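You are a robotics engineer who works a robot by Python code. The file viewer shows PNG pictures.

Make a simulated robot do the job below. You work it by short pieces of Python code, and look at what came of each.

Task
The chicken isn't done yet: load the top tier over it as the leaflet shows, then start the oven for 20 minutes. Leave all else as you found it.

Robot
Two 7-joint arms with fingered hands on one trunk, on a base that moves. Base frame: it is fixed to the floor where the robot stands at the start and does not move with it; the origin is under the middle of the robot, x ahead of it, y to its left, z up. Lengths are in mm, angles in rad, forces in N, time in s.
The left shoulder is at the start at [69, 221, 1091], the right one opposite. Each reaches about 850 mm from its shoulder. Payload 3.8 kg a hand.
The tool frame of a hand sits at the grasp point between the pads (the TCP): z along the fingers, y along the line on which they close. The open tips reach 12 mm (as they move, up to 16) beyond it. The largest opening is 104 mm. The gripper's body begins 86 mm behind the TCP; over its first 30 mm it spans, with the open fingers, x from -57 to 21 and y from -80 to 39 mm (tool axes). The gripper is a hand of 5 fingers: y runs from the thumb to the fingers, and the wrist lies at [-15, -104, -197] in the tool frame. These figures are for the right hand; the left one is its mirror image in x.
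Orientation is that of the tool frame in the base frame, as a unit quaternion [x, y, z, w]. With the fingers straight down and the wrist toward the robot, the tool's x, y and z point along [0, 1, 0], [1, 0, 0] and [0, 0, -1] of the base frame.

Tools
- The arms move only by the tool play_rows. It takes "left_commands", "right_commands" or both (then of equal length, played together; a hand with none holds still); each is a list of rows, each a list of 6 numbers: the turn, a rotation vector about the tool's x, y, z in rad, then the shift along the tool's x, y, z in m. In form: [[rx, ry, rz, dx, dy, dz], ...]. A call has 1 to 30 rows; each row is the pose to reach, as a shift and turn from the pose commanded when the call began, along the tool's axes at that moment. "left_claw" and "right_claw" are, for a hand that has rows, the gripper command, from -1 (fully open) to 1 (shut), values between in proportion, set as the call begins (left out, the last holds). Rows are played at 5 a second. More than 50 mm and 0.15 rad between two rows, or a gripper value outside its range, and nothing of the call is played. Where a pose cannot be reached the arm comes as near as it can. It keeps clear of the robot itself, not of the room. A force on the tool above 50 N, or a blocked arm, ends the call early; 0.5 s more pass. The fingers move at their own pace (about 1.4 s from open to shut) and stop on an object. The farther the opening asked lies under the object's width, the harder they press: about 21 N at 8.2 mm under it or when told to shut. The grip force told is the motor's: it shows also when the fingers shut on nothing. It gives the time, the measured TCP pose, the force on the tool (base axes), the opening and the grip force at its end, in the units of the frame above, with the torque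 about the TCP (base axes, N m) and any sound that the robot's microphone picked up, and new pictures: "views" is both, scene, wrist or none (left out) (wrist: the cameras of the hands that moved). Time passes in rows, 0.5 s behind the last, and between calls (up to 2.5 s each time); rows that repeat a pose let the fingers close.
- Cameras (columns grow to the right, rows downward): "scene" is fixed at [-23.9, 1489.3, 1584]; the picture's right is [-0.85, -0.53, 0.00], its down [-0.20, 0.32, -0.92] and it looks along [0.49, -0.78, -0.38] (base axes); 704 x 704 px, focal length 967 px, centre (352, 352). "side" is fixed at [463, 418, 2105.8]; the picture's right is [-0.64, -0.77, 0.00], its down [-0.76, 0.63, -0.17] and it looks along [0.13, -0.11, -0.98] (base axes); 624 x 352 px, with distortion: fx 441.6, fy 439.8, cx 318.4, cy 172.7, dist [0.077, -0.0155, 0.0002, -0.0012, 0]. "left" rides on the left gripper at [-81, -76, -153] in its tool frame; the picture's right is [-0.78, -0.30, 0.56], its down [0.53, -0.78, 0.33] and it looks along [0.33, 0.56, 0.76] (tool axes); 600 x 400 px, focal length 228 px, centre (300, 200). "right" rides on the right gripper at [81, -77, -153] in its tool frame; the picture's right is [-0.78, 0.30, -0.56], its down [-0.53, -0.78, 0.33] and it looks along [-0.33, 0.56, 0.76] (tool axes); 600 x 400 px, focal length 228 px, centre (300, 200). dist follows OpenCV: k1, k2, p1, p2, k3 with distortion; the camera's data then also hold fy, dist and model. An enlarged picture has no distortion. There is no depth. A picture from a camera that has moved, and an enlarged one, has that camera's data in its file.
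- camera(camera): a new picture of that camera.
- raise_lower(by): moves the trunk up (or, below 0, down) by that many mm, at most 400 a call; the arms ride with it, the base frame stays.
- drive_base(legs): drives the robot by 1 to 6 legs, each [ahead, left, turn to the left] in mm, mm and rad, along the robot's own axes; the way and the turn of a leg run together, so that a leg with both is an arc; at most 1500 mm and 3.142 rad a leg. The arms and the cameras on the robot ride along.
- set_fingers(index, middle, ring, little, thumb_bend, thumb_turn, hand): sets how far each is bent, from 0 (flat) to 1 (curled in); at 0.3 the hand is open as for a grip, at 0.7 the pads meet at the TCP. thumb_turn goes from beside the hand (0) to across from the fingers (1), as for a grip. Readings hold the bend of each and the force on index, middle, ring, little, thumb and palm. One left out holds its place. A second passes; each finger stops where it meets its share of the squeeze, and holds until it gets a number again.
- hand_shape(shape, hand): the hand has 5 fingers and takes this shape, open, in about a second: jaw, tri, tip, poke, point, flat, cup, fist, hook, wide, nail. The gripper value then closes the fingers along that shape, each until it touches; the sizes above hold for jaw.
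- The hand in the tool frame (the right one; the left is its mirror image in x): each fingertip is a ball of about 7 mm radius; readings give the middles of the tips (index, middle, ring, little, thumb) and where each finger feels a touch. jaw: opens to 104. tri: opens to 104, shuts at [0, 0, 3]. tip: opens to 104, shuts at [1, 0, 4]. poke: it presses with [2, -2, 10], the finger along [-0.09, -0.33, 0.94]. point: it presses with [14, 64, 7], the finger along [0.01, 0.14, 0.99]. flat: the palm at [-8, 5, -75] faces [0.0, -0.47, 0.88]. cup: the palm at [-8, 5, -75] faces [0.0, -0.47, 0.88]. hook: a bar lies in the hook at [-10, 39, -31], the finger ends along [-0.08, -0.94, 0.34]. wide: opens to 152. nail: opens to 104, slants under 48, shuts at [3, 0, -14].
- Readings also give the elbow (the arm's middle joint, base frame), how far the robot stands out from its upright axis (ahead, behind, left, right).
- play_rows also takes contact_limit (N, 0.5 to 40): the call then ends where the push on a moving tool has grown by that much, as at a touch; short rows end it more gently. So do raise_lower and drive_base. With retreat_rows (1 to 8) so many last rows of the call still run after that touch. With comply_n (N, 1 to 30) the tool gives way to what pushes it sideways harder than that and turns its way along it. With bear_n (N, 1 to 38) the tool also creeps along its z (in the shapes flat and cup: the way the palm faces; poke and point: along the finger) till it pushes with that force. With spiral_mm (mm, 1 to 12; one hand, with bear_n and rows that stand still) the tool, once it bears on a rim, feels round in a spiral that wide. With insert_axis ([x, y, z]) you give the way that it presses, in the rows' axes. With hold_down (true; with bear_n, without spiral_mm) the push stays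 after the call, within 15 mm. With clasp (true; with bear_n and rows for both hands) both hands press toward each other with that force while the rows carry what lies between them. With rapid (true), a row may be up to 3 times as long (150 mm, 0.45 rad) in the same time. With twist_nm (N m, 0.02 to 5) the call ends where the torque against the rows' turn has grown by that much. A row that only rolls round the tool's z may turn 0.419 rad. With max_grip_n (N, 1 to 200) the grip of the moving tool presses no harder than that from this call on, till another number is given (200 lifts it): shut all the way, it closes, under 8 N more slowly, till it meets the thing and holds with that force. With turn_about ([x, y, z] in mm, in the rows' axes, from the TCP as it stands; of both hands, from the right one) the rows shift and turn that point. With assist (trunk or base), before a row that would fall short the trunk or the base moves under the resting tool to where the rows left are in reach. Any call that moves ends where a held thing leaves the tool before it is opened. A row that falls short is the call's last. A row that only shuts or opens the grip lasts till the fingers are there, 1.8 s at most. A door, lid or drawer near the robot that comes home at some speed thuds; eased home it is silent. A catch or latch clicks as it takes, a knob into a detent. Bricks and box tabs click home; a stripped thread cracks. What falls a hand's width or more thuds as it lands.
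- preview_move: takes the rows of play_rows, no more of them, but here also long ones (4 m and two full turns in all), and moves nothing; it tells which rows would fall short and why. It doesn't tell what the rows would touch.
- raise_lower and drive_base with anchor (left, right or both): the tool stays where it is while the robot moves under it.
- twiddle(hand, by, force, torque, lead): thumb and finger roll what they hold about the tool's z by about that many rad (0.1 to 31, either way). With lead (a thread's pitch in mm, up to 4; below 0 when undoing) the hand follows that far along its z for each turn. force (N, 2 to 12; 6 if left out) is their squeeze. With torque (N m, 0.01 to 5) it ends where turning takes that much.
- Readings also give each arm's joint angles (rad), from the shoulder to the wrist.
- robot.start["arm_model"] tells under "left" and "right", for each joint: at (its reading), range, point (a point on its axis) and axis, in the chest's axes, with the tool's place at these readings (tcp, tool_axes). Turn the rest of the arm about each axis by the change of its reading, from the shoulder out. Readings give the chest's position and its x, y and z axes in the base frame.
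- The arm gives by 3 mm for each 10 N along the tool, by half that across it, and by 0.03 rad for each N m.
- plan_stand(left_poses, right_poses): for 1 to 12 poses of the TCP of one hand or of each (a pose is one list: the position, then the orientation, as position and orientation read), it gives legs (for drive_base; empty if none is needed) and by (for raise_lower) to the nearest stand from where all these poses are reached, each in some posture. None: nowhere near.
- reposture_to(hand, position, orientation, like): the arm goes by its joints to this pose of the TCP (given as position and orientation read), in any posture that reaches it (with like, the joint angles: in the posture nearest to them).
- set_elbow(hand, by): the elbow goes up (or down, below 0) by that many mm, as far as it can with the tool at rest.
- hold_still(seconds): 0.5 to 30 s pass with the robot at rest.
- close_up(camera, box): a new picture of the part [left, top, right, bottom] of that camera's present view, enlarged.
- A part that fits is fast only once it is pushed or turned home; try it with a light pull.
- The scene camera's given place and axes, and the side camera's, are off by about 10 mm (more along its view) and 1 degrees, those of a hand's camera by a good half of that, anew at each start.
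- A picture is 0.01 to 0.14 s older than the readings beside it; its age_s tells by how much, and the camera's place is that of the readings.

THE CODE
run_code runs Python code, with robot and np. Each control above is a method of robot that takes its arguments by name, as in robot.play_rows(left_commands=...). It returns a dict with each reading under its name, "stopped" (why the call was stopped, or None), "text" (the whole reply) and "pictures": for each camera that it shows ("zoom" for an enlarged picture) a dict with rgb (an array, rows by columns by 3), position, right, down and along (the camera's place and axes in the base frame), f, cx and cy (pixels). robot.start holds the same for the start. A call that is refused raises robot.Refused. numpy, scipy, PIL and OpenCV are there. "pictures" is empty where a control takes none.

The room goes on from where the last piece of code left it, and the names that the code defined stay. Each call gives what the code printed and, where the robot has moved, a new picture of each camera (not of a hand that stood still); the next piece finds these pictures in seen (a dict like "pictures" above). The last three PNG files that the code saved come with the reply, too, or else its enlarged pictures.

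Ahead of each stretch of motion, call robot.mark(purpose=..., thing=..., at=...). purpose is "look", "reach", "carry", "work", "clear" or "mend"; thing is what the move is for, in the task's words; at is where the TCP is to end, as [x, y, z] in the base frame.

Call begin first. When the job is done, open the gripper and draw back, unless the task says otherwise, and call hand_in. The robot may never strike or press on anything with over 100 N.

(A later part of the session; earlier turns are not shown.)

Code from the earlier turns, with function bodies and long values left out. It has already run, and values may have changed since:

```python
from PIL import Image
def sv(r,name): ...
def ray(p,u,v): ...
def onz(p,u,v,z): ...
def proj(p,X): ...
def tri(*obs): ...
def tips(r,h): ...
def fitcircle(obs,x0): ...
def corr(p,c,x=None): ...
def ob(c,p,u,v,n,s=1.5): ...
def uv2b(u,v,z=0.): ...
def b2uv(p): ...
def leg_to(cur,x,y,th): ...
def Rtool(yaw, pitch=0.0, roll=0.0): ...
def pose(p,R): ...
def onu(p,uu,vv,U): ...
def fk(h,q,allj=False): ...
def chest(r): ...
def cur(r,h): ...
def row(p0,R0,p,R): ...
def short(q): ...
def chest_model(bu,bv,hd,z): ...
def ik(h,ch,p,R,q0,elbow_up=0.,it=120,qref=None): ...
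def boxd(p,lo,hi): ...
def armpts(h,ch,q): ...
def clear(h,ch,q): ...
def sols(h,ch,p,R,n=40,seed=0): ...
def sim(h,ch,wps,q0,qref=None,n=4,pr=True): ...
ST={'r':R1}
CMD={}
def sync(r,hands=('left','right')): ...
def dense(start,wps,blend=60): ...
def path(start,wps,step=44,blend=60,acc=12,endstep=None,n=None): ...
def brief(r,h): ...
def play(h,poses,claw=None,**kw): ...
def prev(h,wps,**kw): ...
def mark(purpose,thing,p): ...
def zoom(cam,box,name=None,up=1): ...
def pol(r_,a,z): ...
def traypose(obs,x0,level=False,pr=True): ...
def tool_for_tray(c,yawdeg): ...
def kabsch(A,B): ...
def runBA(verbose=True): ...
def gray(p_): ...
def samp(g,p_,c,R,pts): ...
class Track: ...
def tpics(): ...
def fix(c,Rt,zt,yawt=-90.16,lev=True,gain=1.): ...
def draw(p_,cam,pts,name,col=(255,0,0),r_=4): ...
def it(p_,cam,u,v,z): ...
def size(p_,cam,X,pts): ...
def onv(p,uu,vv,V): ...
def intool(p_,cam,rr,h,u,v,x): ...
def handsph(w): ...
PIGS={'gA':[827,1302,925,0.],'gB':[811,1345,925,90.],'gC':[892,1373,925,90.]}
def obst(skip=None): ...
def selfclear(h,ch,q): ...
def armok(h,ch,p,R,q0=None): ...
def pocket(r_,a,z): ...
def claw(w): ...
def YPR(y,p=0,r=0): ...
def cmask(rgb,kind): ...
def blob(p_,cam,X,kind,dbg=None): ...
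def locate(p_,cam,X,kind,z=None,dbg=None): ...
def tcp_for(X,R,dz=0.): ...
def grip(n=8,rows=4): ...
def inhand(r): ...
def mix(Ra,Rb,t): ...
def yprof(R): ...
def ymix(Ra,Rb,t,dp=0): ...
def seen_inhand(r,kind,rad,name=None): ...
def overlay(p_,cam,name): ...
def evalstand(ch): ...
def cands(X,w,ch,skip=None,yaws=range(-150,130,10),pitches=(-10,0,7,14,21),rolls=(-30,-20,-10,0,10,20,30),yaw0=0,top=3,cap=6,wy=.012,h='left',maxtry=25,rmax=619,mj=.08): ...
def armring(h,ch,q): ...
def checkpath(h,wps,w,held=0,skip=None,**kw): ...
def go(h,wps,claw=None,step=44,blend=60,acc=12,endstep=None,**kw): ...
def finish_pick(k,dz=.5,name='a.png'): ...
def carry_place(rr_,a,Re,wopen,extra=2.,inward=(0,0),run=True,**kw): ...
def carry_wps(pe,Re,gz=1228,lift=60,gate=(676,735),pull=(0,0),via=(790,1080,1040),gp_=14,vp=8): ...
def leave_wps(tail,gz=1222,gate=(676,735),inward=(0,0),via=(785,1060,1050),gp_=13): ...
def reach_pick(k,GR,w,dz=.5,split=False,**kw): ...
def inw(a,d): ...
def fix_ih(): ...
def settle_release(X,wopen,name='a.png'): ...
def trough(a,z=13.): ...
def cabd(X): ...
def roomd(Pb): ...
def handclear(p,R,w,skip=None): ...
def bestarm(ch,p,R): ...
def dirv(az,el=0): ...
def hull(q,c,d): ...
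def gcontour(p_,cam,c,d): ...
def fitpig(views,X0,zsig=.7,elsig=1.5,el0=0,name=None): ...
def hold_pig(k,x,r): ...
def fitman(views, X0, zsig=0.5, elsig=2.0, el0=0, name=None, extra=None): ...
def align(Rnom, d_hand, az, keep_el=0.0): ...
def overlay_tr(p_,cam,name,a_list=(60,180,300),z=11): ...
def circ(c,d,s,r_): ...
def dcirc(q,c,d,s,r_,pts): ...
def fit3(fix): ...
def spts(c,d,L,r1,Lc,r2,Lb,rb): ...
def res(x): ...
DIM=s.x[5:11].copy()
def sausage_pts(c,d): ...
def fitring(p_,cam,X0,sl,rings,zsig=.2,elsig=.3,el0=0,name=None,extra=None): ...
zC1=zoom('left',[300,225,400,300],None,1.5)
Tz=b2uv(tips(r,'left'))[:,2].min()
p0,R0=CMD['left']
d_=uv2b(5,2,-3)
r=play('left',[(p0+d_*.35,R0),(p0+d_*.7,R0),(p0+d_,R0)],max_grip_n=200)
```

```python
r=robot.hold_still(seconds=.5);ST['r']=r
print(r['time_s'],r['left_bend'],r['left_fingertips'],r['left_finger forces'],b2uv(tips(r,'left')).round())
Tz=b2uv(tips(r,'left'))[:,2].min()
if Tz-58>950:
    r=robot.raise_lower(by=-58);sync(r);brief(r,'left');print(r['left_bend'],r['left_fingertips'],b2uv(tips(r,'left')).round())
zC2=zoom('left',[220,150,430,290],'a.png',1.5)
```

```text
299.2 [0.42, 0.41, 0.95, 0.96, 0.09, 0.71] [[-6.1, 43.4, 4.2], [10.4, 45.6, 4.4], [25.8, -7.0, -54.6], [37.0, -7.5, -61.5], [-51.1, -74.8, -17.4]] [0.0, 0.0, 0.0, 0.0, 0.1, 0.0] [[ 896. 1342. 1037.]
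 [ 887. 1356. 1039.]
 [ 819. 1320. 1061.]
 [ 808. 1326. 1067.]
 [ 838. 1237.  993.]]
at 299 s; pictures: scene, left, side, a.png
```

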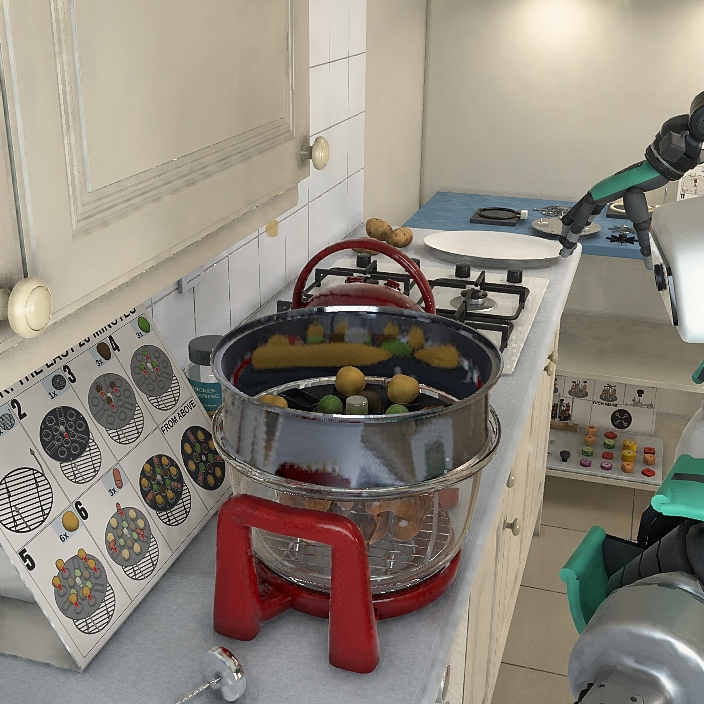

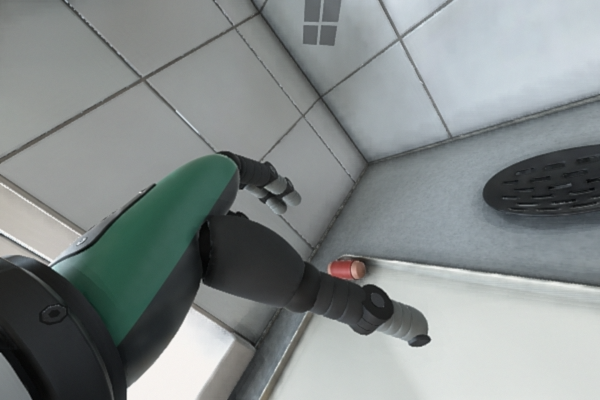

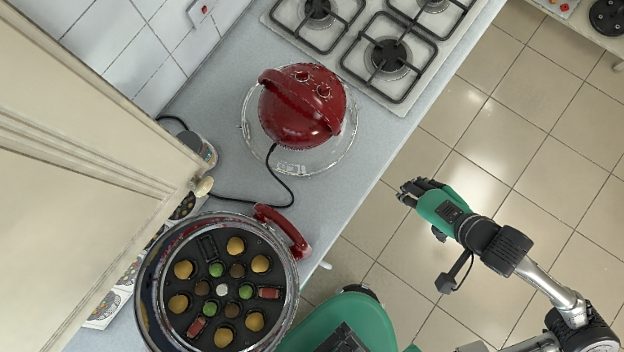

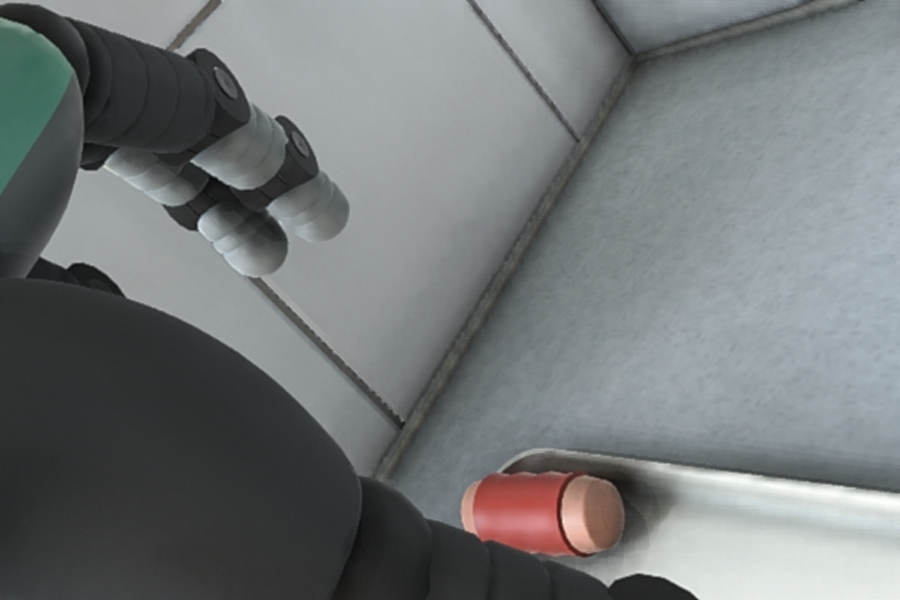

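```python
r=robot.raise_lower(by=-58);sync(r);brief(r,'left');print(r['left_bend'],r['left_fingertips'],b2uv(tips(r,'left')).round())
zC2=zoom('left',[260,180,410,280],'a.png',1.5)
```

```text
left t 300.7 uvz [ 858.9 1322.2  959.3] F [-0.7, -0.8, -1.4] T [0.05, -0.03, 0.03] w 125.8 g 0.1 ff [0.0, 0.1, 0.0, 0.0, 0.0, 0.0] 
   q [1.508, 1.635, -1.382, 0.984, 0.901, -0.422, 0.798] elbow [ 413. 1054. 1088.] chest [ 235.  571. 1095.] stopped None
   > stops so far: 2
[0.42, 0.41, 0.95, 0.96, 0.17, 0.36] [[-6.1, 43.4, 4.2], [10.4, 45.6, 4.4], [25.8, -7.0, -54.6], [37.0, -7.5, -61.5], [-86.7, -61.7, -41.3]] [[ 893. 1343.  979.]
 [ 884. 1357.  980.]
 [ 816. 1320. 1002.]
 [ 805. 1326. 1008.]
 [ 858. 1208.  962.]]
at 301 s; pictures: scene, right, left, side, a.png
```

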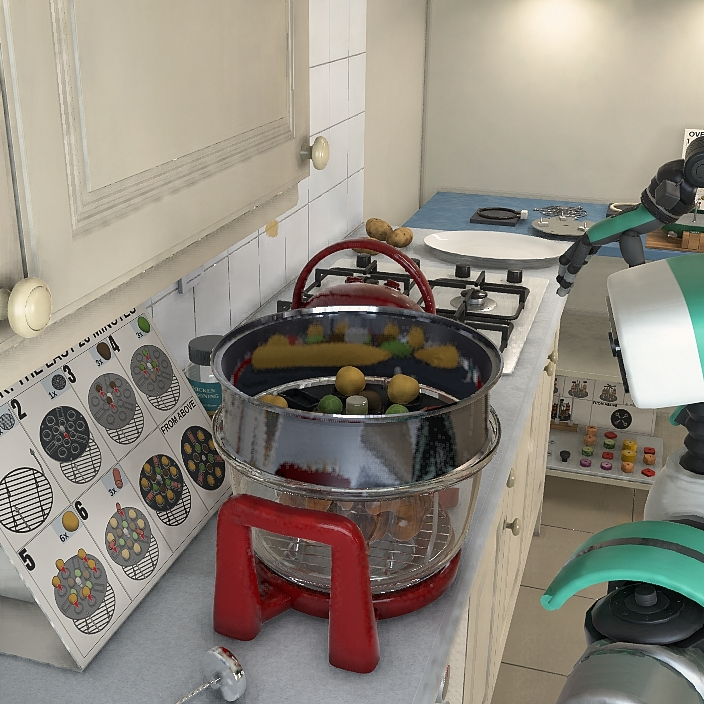

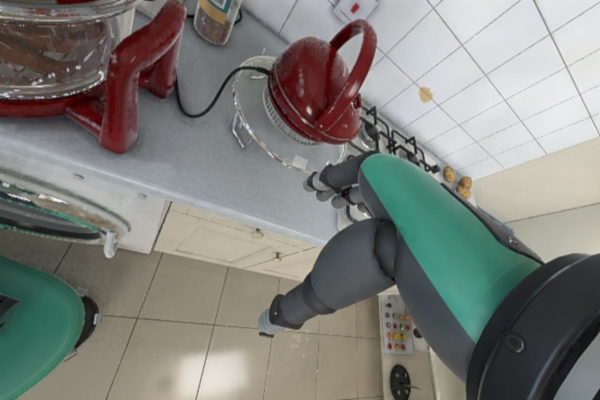

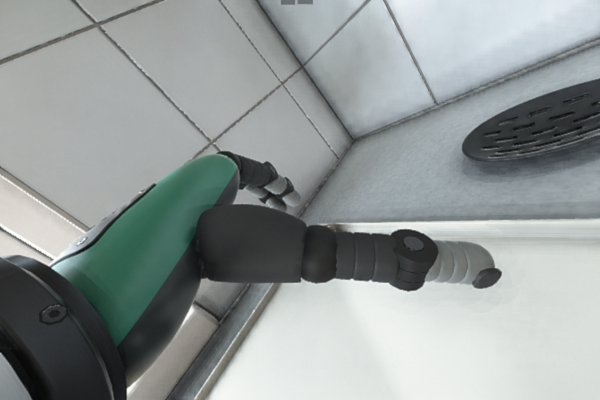

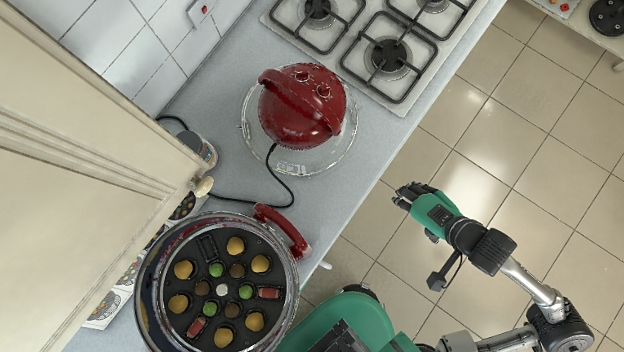

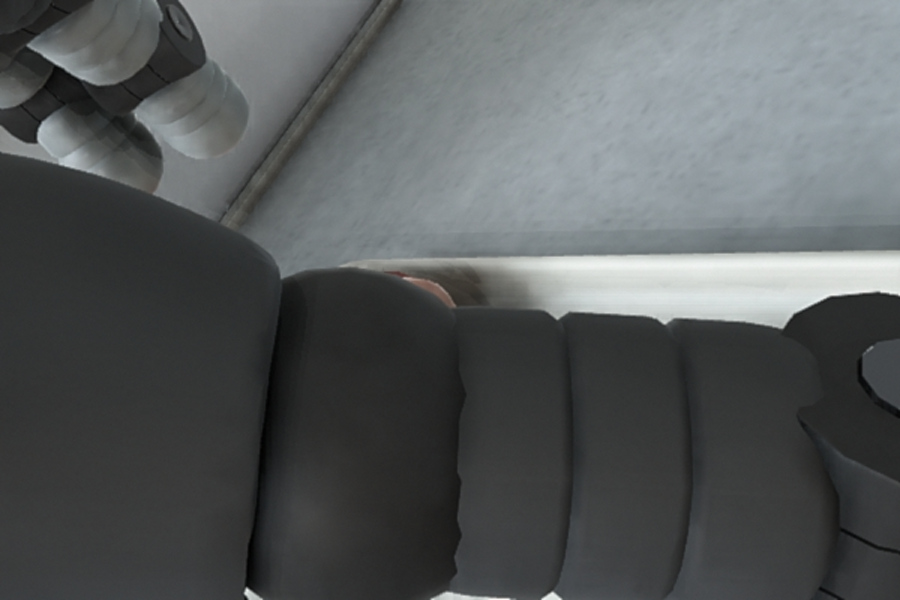

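```python
Image.fromarray(zC1['rgb']).save('a.png');print(zC1['rgb'].shape,b2uv(corr(zC1,'left')['position']))
litR=robot.camera(camera='right')['pictures']['right'];lid2=zoom('right',[215,5,400,185],'b.png',1.5)
```

```text
(600, 900, 3) [ 796.427 1167.652 1108.681]
at 301 s; pictures: a.png, b.png
```

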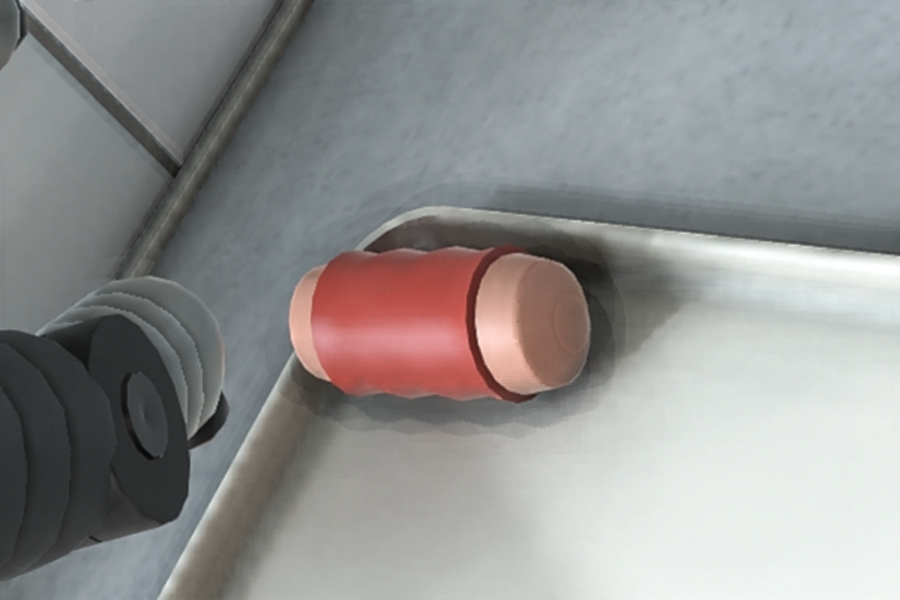

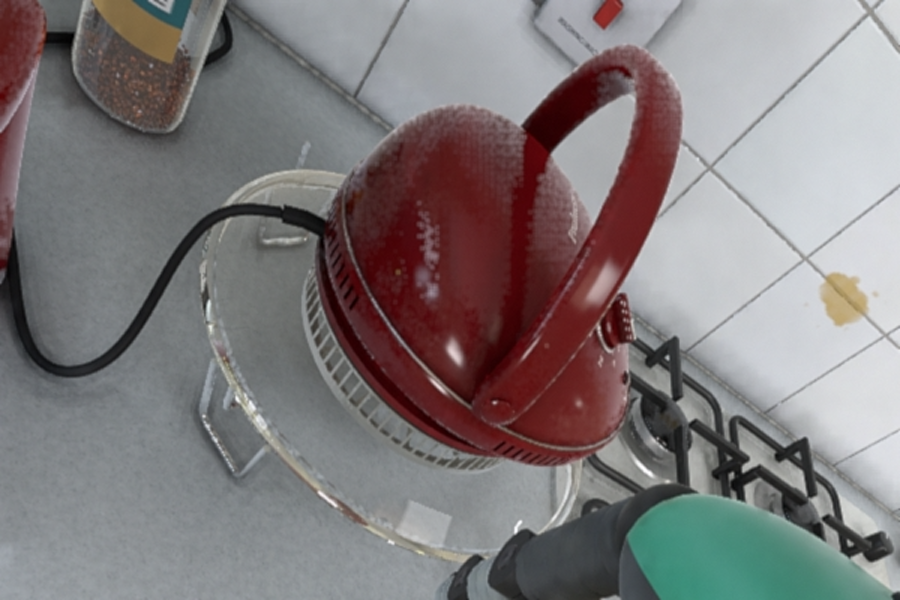

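```python
sl=[(345,252),(500,246),(545,257),(575,276),(590,320),(584,365),(560,388),(518,402),(345,392),(310,372),(291,330),(296,288),(318,268)]
rg=[(-DIM[4],DIM[5],[(497,247),(475,270),(466,315),(474,360),(495,392),(518,402)]),(DIM[4],DIM[5],[(335,258),(316,285),(311,325),(320,365),(340,390)]),(-DIM[2],DIM[3],[(540,258),(520,280),(515,320),(525,362),(548,388)])]
xC=fitring(zC1,'left',[893.7,1363.9,927.3,98.5],sl,rg,zsig=.3,elsig=5)
xC2=fitring(zC1,'left',[893.7,1363.9,927.3,98.5],sl,rg,zsig=10,elsig=8)
q_=corr(zC1,'left');print([b2uv(onz(q_,*pt,926)).round().tolist()[:2] for pt in[(450,207),(600,224),(890,254),(400,213),(360,247),(290,360),(165,595)]])
```

```text
fit [ 892.8 1362.   927.3   97.6   -1.8] rms 0.32
fit [ 892.6 1361.6  927.7   97.5   -1.9] rms 0.31
[[914.0, 1372.0], [913.0, 1343.0], [913.0, 1299.0], [911.0, 1381.0], [904.0, 1386.0], [883.0, 1388.0], [843.0, 1387.0]]
at 301 s; pictures: none, as the robot has not moved
```

```python
r=ST['r'];tmid=np.array(r['left_fingertips'][1]);TM=uv2b(912.5,1374,936);RK=YPR(40,31,0);pl=TM-RK@tmid
W=[(pl+[0,0,36]+uv2b(-6,-4),RK,12),(pl+[0,0,20]+uv2b(2,0),RK)]
print(prev('left',W) if False else '')
ps=path(CMD['left'],W,12,20,5,3);p0,R0=CMD['left']
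print(robot.preview_move(left_commands=[row(p0,R0,*x_) for x_ in ps+[(pl+uv2b(3,0),RK)]])['text'].split('\n')[0])
r=play('left',ps);print(r['left_bend'],r['left_fingertips'],b2uv(tips(r,'left')).round(1))
```

```text
every row is in reach
left t 302.2 uvz [ 893.8 1339.6  937.1] F [0.8, -0.9, 0.0] T [-0.04, 0.01, 0.01] w 141.8 g 0.1 ff [0.0, 0.0, 0.0, 0.1, 0.0, 0.0] 
   q [1.438, 1.389, -1.222, 0.581, 1.182, -0.365, 0.372] elbow [ 475. 1029. 1071.] chest [ 237.  570. 1096.] stopped None
   > left joints allow a turn about the tool's z of: [0.0, 0.0]
   > stops so far: 2
[0.42, 0.41, 0.95, 0.96, 0.02, 0.11] [[-6.1, 43.4, 4.2], [10.4, 45.6, 4.4], [25.8, -7.0, -54.6], [37.0, -7.5, -61.5], [-104.1, -50.0, -75.2]] [[ 928.  1360.1  955.7]
 [ 919.  1374.1  956.7]
 [ 851.3 1337.6  980.6]
 [ 841.1 1343.6  986.3]
 [ 897.9 1207.4  975.6]]
at 302 s; pictures: scene, left, side
```

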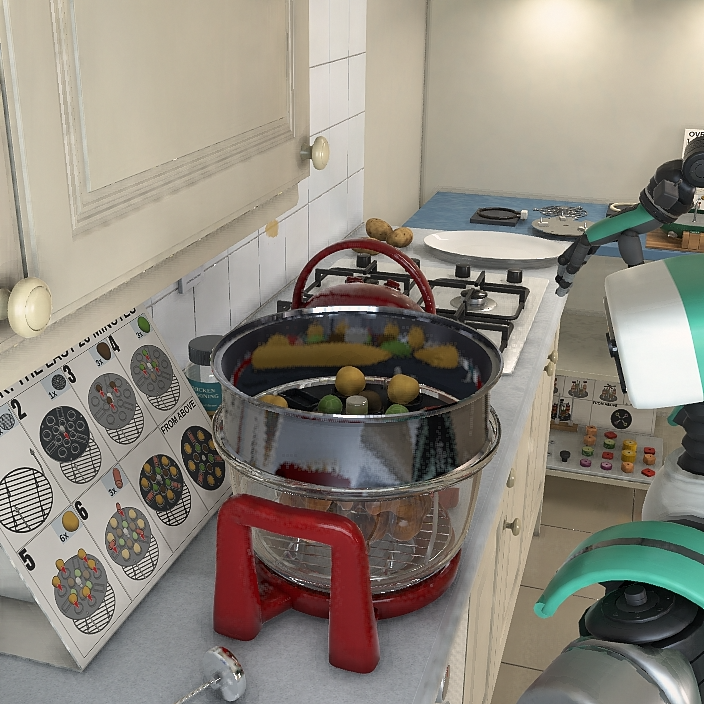

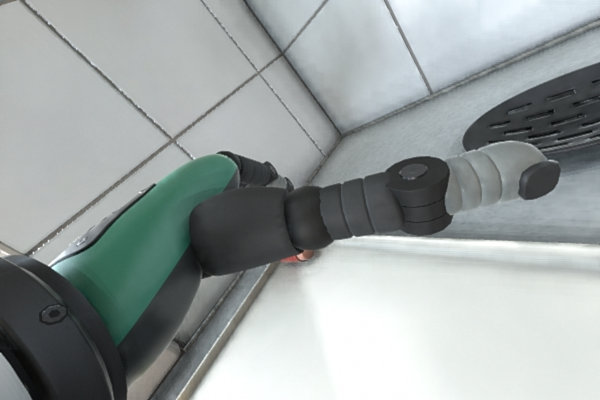

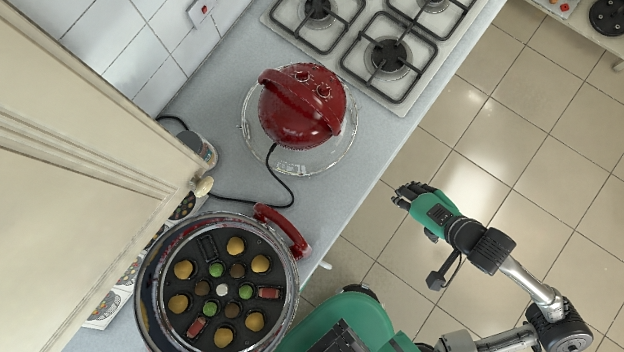

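```python
p0,R0=CMD['left'];d_=uv2b(-2,0,-20)
r=play('left',[(p0+d_*f,R0) for f in(.2,.45,.7,.9,1)],contact_limit=4);print(b2uv(tips(r,'left')).round(1))
zoom('left',[240,160,360,280],'a.png',1.5)
```

```text
left t 303.7 uvz [ 891.  1338.3  916.4] F [0.1, 0.3, -0.2] T [0.01, 0.0, -0.02] w 141.8 g 0.0 ff [0.0, 0.0, 0.0, 0.1, 0.0, 0.1] 
   q [1.375, 1.391, -1.237, 0.586, 1.185, -0.316, 0.431] elbow [ 476. 1029. 1066.] chest [ 236.  570. 1096.] stopped None
   > left joints allow a turn about the tool's z of: [0.0, 0.0]
   > stops so far: 2
[[ 925.3 1358.8  935. ]
 [ 916.3 1372.7  936.1]
 [ 848.6 1336.1  959.9]
 [ 838.4 1342.1  965.6]
 [ 895.3 1206.   954.5]]
at 304 s; pictures: scene, left, side, a.png
```

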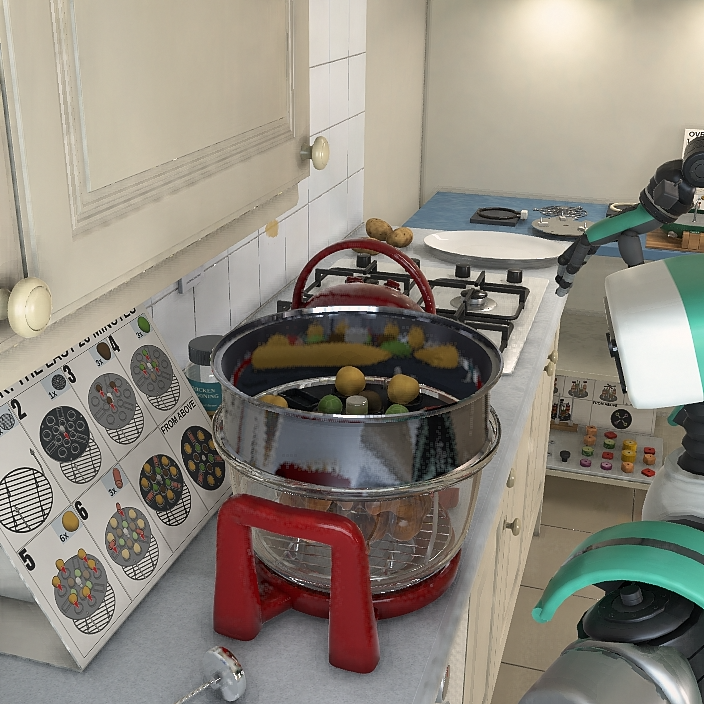

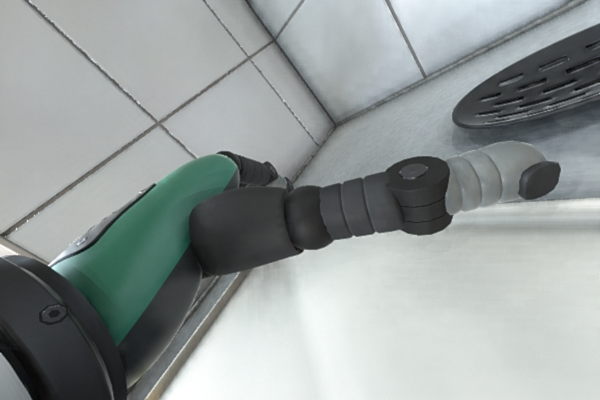

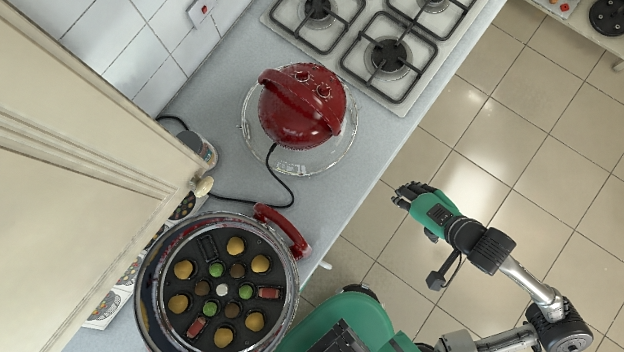

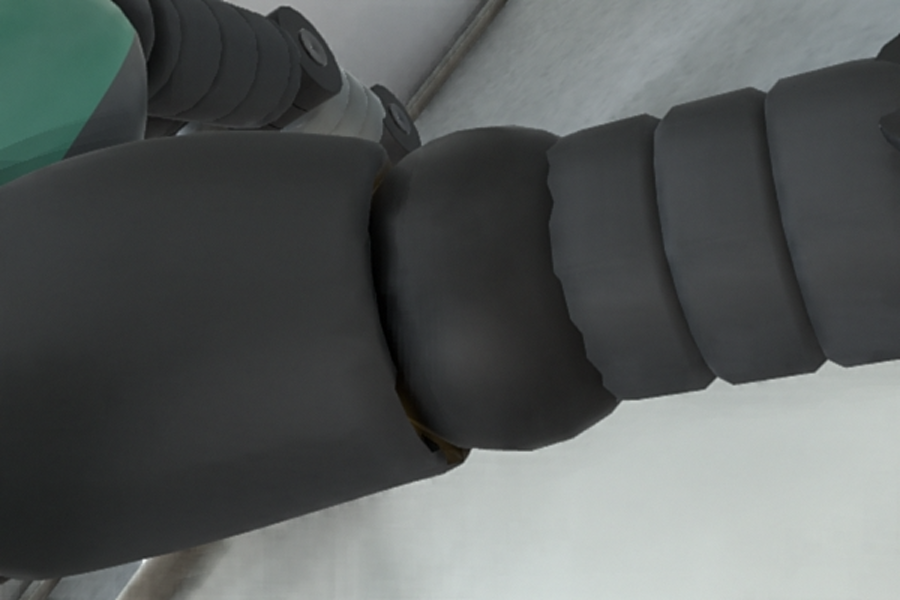

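```python
p0,R0=CMD['left'];D=[(-4,0,0),(-9,-.5,-.5),(-14,-2,-.7),(-19,-4.5,-1),(-23.5,-7,-3.5),(-28,-10,-7.5)]
for i in range(1,8): D.append((-28-i*9*np.cos(np.radians(36)),-10-i*9*np.sin(np.radians(36)),-8))
mark('work','pig in blanket',p0+uv2b(*D[-1]))
r=play('left',[(p0+uv2b(*d),R0) for d in D],contact_limit=4.5);print(b2uv(tips(r,'left')).round(1))
zoom('left',[200,120,440,280],'a.png',1.5)
```

```text
left t 305.7 uvz [ 866.1 1332.   917.3] F [0.1, 2.0, 4.3] T [0.12, -0.02, -0.05] w 141.4 g 2.5 ff [0.0, 4.9, 0.1, 0.1, 0.0, 0.0] 
   q [1.279, 1.56, -1.276, 0.855, 0.923, -0.309, 0.84] elbow [ 432. 1050. 1080.] chest [ 236.  570. 1096.] stopped stopped in row 7 (left hand): the force on the tool changed by as much as was asked; the commanded pose now lies on the row's line, as far along as the tool got
   > left joints allow a turn about the tool's z of: [0.0, -1.047]
   > stops so far: 2
   > stopped in row 7 (left hand): the force on the tool changed by as much as was asked; the commanded pose now lies on the row's line, as far along as the tool got
[[ 900.6 1352.2  935.2]
 [ 889.1 1365.   935.9]
 [ 823.2 1329.4  960.3]
 [ 812.9 1335.3  966. ]
 [ 870.2 1199.4  954.4]]
at 306 s; pictures: scene, left, side, a.png
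```

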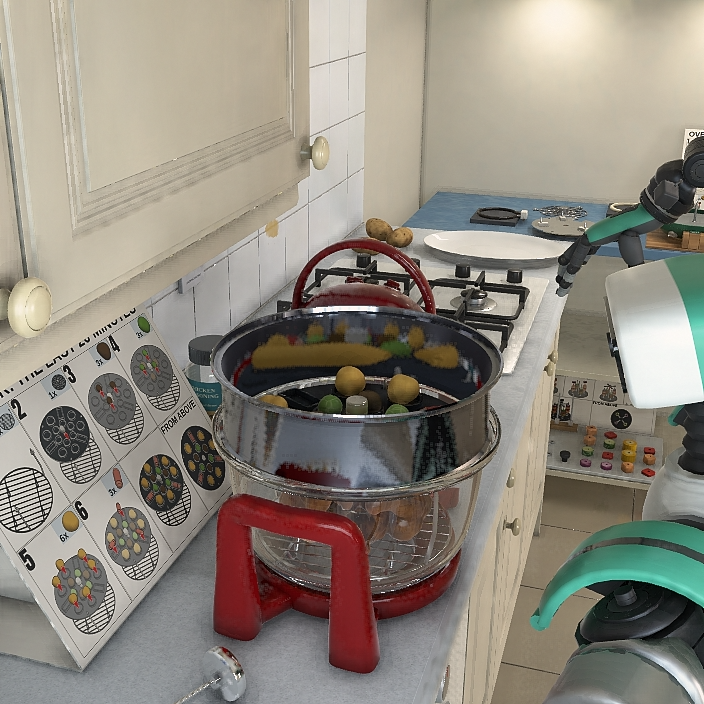

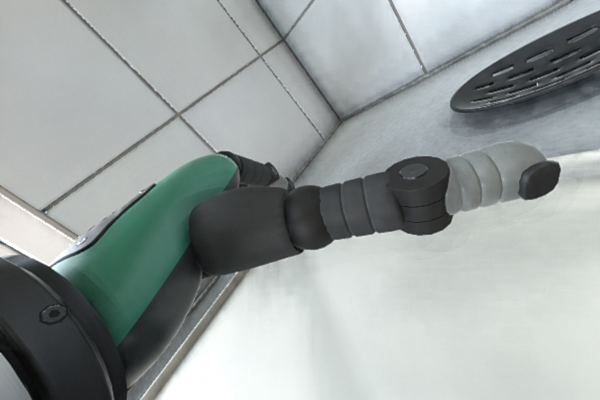

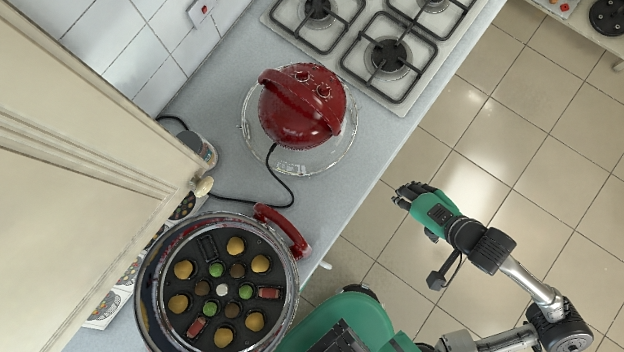

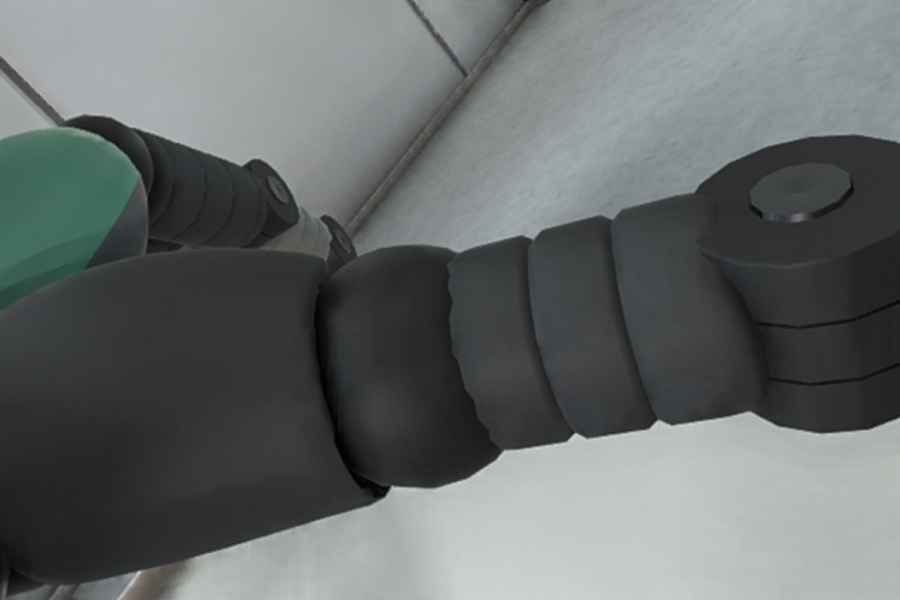

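```python
p0,R0=cur(ST['r'],'left');R0=RK;print(b2uv(CMD['left'][0]),b2uv(p0))
r=play('left',[(p0+uv2b(*d),R0) for d in((2,2.5,0),(3,4.5,-2),(3,5.5,-5))]);print(b2uv(tips(r,'left')).round(1))
```

```text
[ 866.057 1332.034  917.3  ] [ 866.057 1332.034  917.3  ]
left t 307.1 uvz [ 867.4 1337.4  908.3] F [-0.4, 0.8, -0.5] T [0.01, 0.0, -0.04] w 142.3 g 0.1 ff [0.0, 0.1, 0.1, 0.0, 0.0, 0.1] 
   q [1.285, 1.517, -1.269, 0.77, 1.08, -0.297, 0.667] elbow [ 445. 1044. 1072.] chest [ 237.  570. 1096.] stopped None
   > left joints allow a turn about the tool's z of: [0.0, 0.0]
   > stops so far: 2
[[ 901.9 1359.4  926.1]
 [ 892.  1371.2  927.6]
 [ 825.  1335.8  951.8]
 [ 814.9 1341.9  957.5]
 [ 871.2 1205.4  947.9]]
at 307 s; pictures: scene, left, side
```

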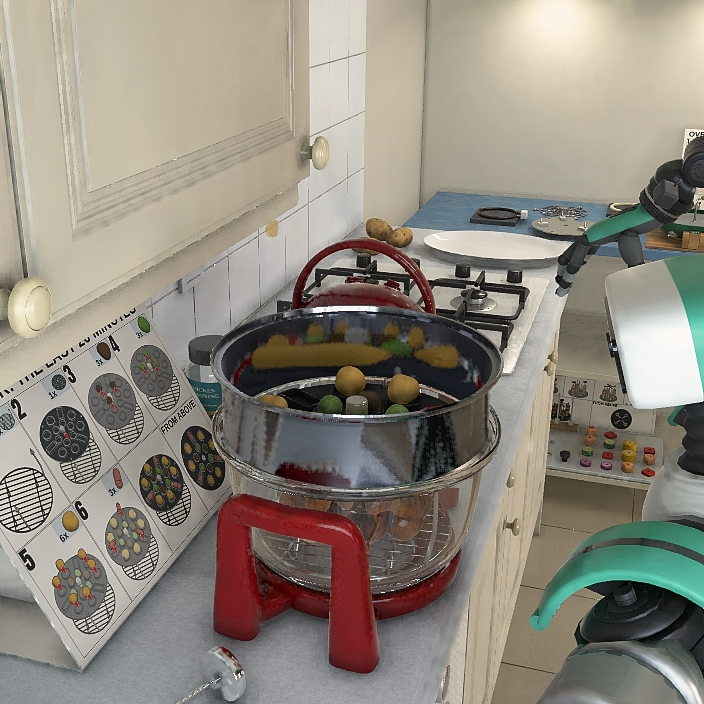

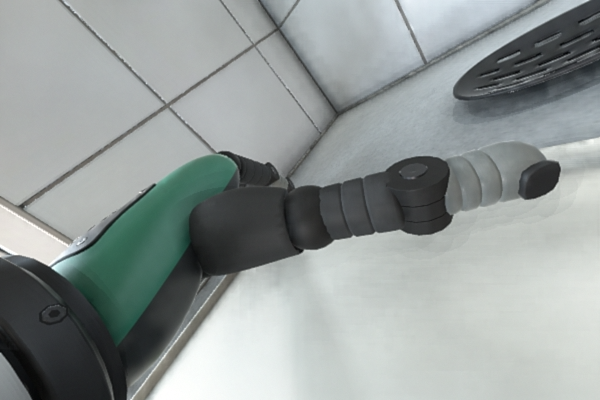

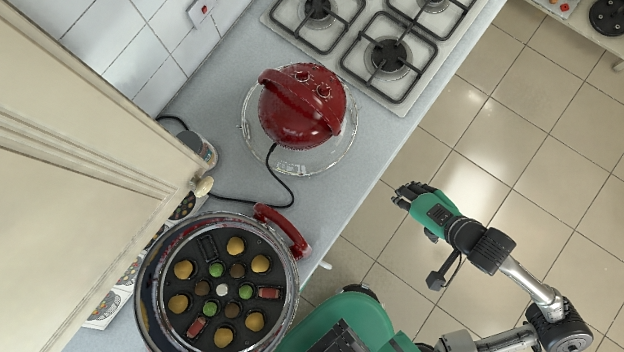

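```python
p0,R0=CMD['left'];dd=np.array([np.cos(np.radians(222)),np.sin(np.radians(222))])
S_=[4,9,16,25,35,45,55,64,72,77,80]
r=play('left',[(p0+uv2b(*(dd*s_),min(s_,10)*.08),R0) for s_ in S_],contact_limit=4.5);print(b2uv(tips(r,'left')).round(1))
```

```text
left t 310.8 uvz [ 809.8 1284.7  910.1] F [-0.2, 1.1, 0.4] T [-0.02, 0.04, -0.02] w 142.3 g 0.0 ff [0.1, 0.1, 0.0, 0.0, 0.1, 0.0] 
   q [1.292, 1.862, -1.428, 1.37, 0.52, -0.419, 1.407] elbow [ 356. 1063. 1119.] chest [ 236.  570. 1096.] stopped None
   > left joints allow a turn about the tool's z of: [0.349, -1.92]
   > stops so far: 2
[[ 844.3 1306.7  927.9]
 [ 834.4 1318.5  929.4]
 [ 767.4 1283.1  953.6]
 [ 757.3 1289.2  959.3]
 [ 813.6 1152.7  949.7]]
at 311 s; pictures: scene, left, side
```

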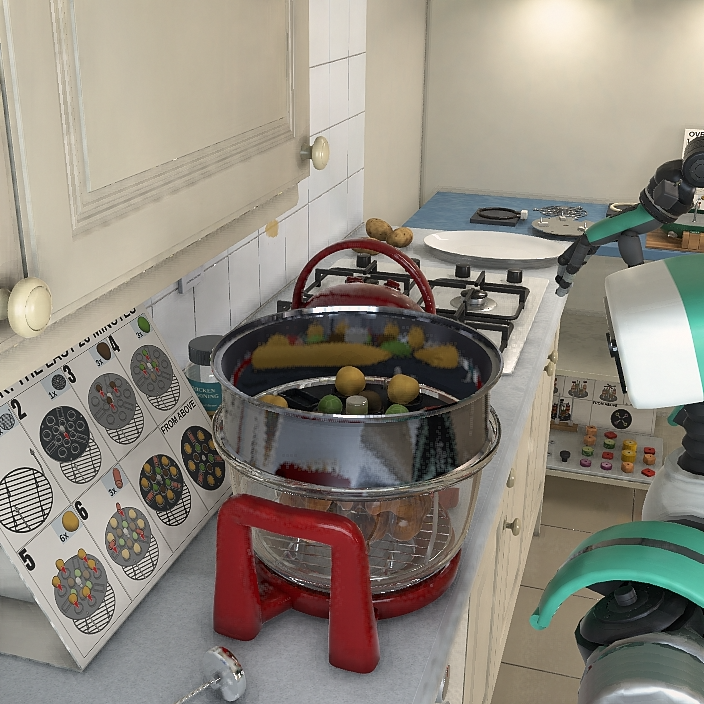

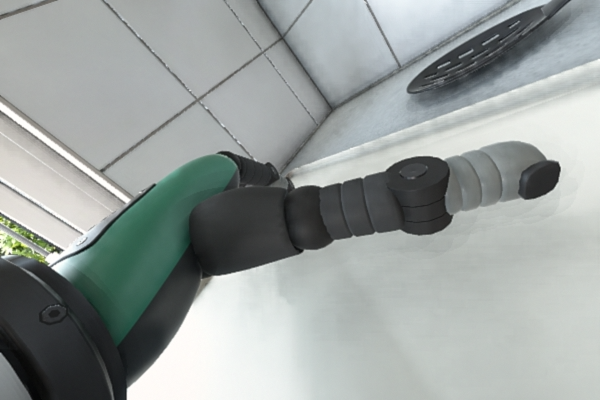

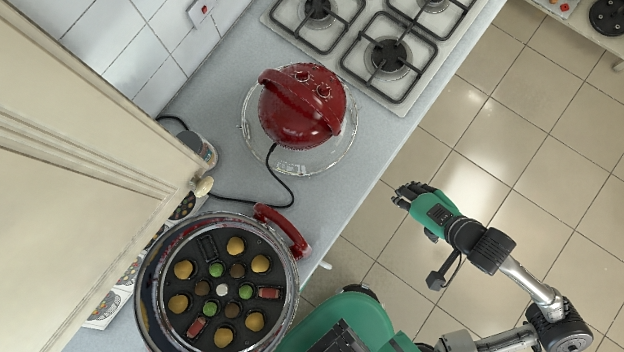

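```python
p0,R0=CMD['left'];GR=YPR(40,11,0);C_=[826,1301,927,130];hov=tcp_for(C_,GR,2)+[0,0,45]
R1=YPR(40,25,0);tipnow=p0+R0@tmid
W=[(tipnow+uv2b(2,2,26)-R1@tmid,R1,12),(hov,GR)]
mark('reach','pig in blanket',hov-[0,0,45])
r=go('left',W,step=30,acc=8);print(b2uv(tips(r,'left')).round(1))
r=play('left',[CMD['left']],claw=claw(40));print(r['left_bend'],r['left_fingertips'],r['left_shape'])
zC3=zoom('left',[220,150,430,290],'a.png',1.5)
```

```text
left t 312.9 uvz [ 826.1 1300.   977.1] F [0.8, -0.2, 0.0] T [0.01, 0.01, 0.0] w 142.4 g 0.0 ff [0.0, 0.1, 0.1, 0.0, 0.0, 0.0] 
   q [1.286, 1.539, -0.778, 0.826, 1.173, -0.965, 0.248] elbow [ 438. 1048. 1090.] chest [ 237.  570. 1096.] stopped None
   > left joints allow a turn about the tool's z of: [0.349, -1.047]
   > stops so far: 2
[[ 864.  1323.3  980.9]
 [ 853.7 1336.6  981.4]
 [ 796.5 1309.1 1029.4]
 [ 788.  1316.6 1036.1]
 [ 844.4 1179.9 1042.3]]
left t 314.8 uvz [ 826.1 1300.   977.1] F [-0.1, -1.0, 0.1] T [0.0, -0.01, 0.03] w 40.4 g 0.1 ff [0.0, 0.0, 0.0, 0.0, 0.0, 0.1] 
   q [1.285, 1.539, -0.778, 0.827, 1.173, -0.963, 0.25] elbow [ 438. 1048. 1090.] chest [ 236.  570. 1096.] stopped None
   > left joints allow a turn about the tool's z of: [0.349, -1.047]
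   > stops so far: 2
[0.55, 0.55, 0.95, 0.96, 0.55, 1.0] [[-8.3, 25.8, 4.3], [9.4, 26.9, 4.2], [24.8, -7.0, -55.3], [37.0, -7.5, -61.5], [0.2, -27.1, 2.4]] tri
at 315 s; pictures: scene, left, side, a.png
```

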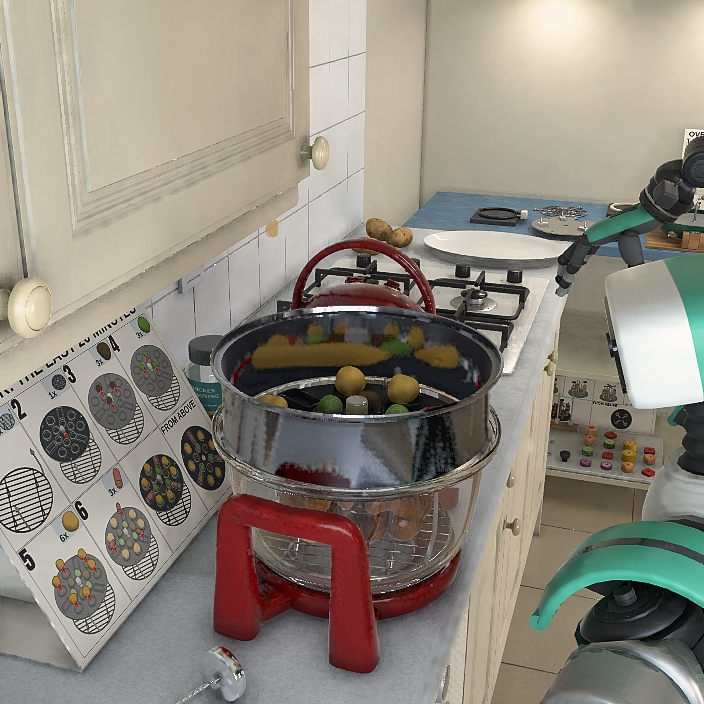

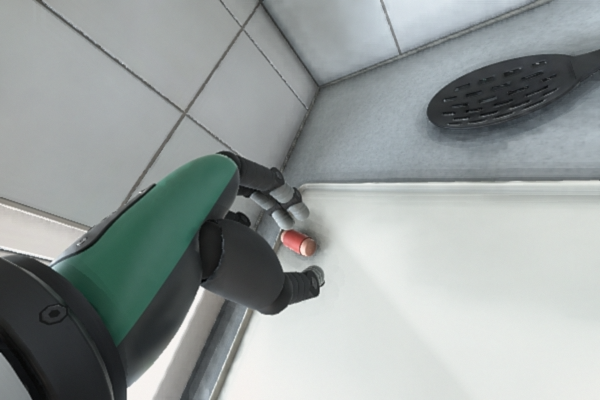

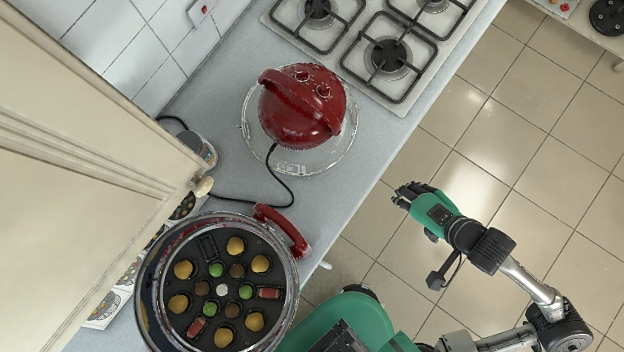

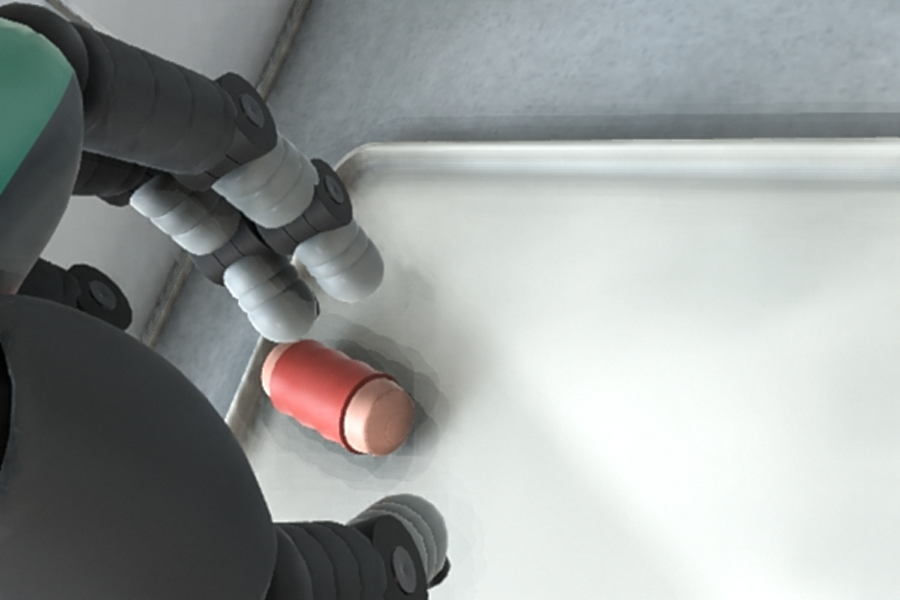

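```python
zC3=zoom('left',[265,215,335,270],'b.png',1.5);q_=corr(zC3,'left');print(b2uv(onz(corr(seen['left'],'left'),298,243,927)))
```

```text
[ 835.747 1352.624  927.   ]
at 315 s; pictures: b.png
```

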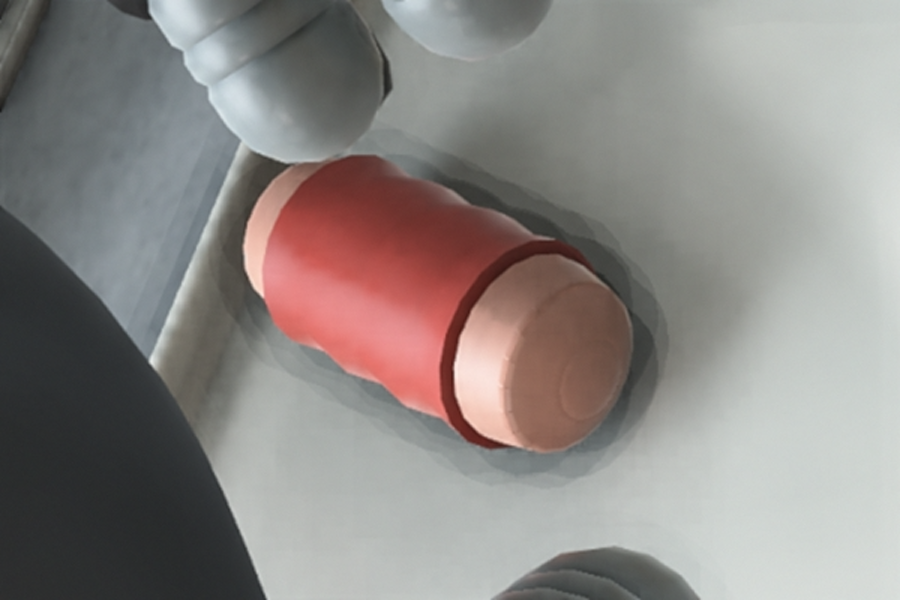

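```python
sl=[(372,156),(345,156),(290,168),(255,203),(244,245),(252,285),(280,335),(475,444),(550,452),(600,428),(628,380),(632,320),(603,280),(560,243)]
rg=[(-DIM[4],DIM[5],[(580,254),(545,240),(505,252),(465,290),(442,350),(444,410),(475,444)]),(DIM[4],DIM[5],[(345,156),(305,180),(274,225),(262,275),(275,328)]),(-DIM[2],DIM[3],[(590,281),(545,297),(512,340),(503,395),(520,438)])]
xC=fitring(zC3,'left',[836,1353,927,88],sl,rg,zsig=.3,elsig=2,name='a.png')
PIGS['gC']=[*xC[:4]];C_=PIGS['gC'];ch=chest(ST['r']);sh=ch[0]+ch[1]@np.array([39.7,221,0])
for dy in (0,8,16):
  for pi_ in (8,12):
    for ro in (0,8,16,24):
        y=xC[3]-90+dy;R=YPR(y,pi_,ro);pg=tcp_for(C_,R,1.5);b=bestarm(ch,pg,R)
        print((round(y),pi_,ro),round(np.linalg.norm(pg+R@[15,-104,-197]-sh)),{k:round(float(v)) for k,v in handclear(pg,R,38,'gC').items() if k in('floor','rim')},b and b[:2])
```

```text
fit [ 836.6 1352.9  927.    80.2   -1.5] rms 0.37
(-10, 8, 0) 725 {'floor': 3, 'rim': 23} None
(-10, 8, 8) 699 {'floor': 3, 'rim': 23} None
(-10, 8, 16) 673 {'floor': 3, 'rim': 23} None
(-10, 8, 24) 649 {'floor': 3, 'rim': 23} None
(-10, 12, 0) 720 {'floor': 2, 'rim': 23} None
(-10, 12, 8) 694 {'floor': 2, 'rim': 23} None
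(-10, 12, 16) 668 {'floor': 2, 'rim': 23} None
(-10, 12, 24) 644 {'floor': 2, 'rim': 23} None
(-2, 8, 0) 707 {'floor': 3, 'rim': 21} None
(-2, 8, 8) 683 {'floor': 3, 'rim': 21} None
(-2, 8, 16) 660 {'floor': 3, 'rim': 22} None
(-2, 8, 24) 638 {'floor': 3, 'rim': 23} None
(-2, 12, 0) 701 {'floor': 2, 'rim': 21} None
(-2, 12, 8) 676 {'floor': 2, 'rim': 22} None
(-2, 12, 16) 653 {'floor': 2, 'rim': 22} None
(-2, 12, 24) 631 {'floor': 2, 'rim': 23} None
(6, 8, 0) 691 {'floor': 3, 'rim': 18} None
(6, 8, 8) 670 {'floor': 3, 'rim': 18} None
(6, 8, 16) 649 {'floor': 3, 'rim': 19} None
(6, 8, 24) 630 {'floor': 3, 'rim': 19} None
(6, 12, 0) 683 {'floor': 2, 'rim': 18} None
(6, 12, 8) 661 {'floor': 2, 'rim': 19} None
(6, 12, 16) 641 {'floor': 2, 'rim': 19} None
(6, 12, 24) 622 {'floor': 2, 'rim': 20} (0.3, array([ 1.72,  1.35, -1.39,  0.33,  1.77, -0.69, -0.91]))
at 315 s; pictures: a.png
```

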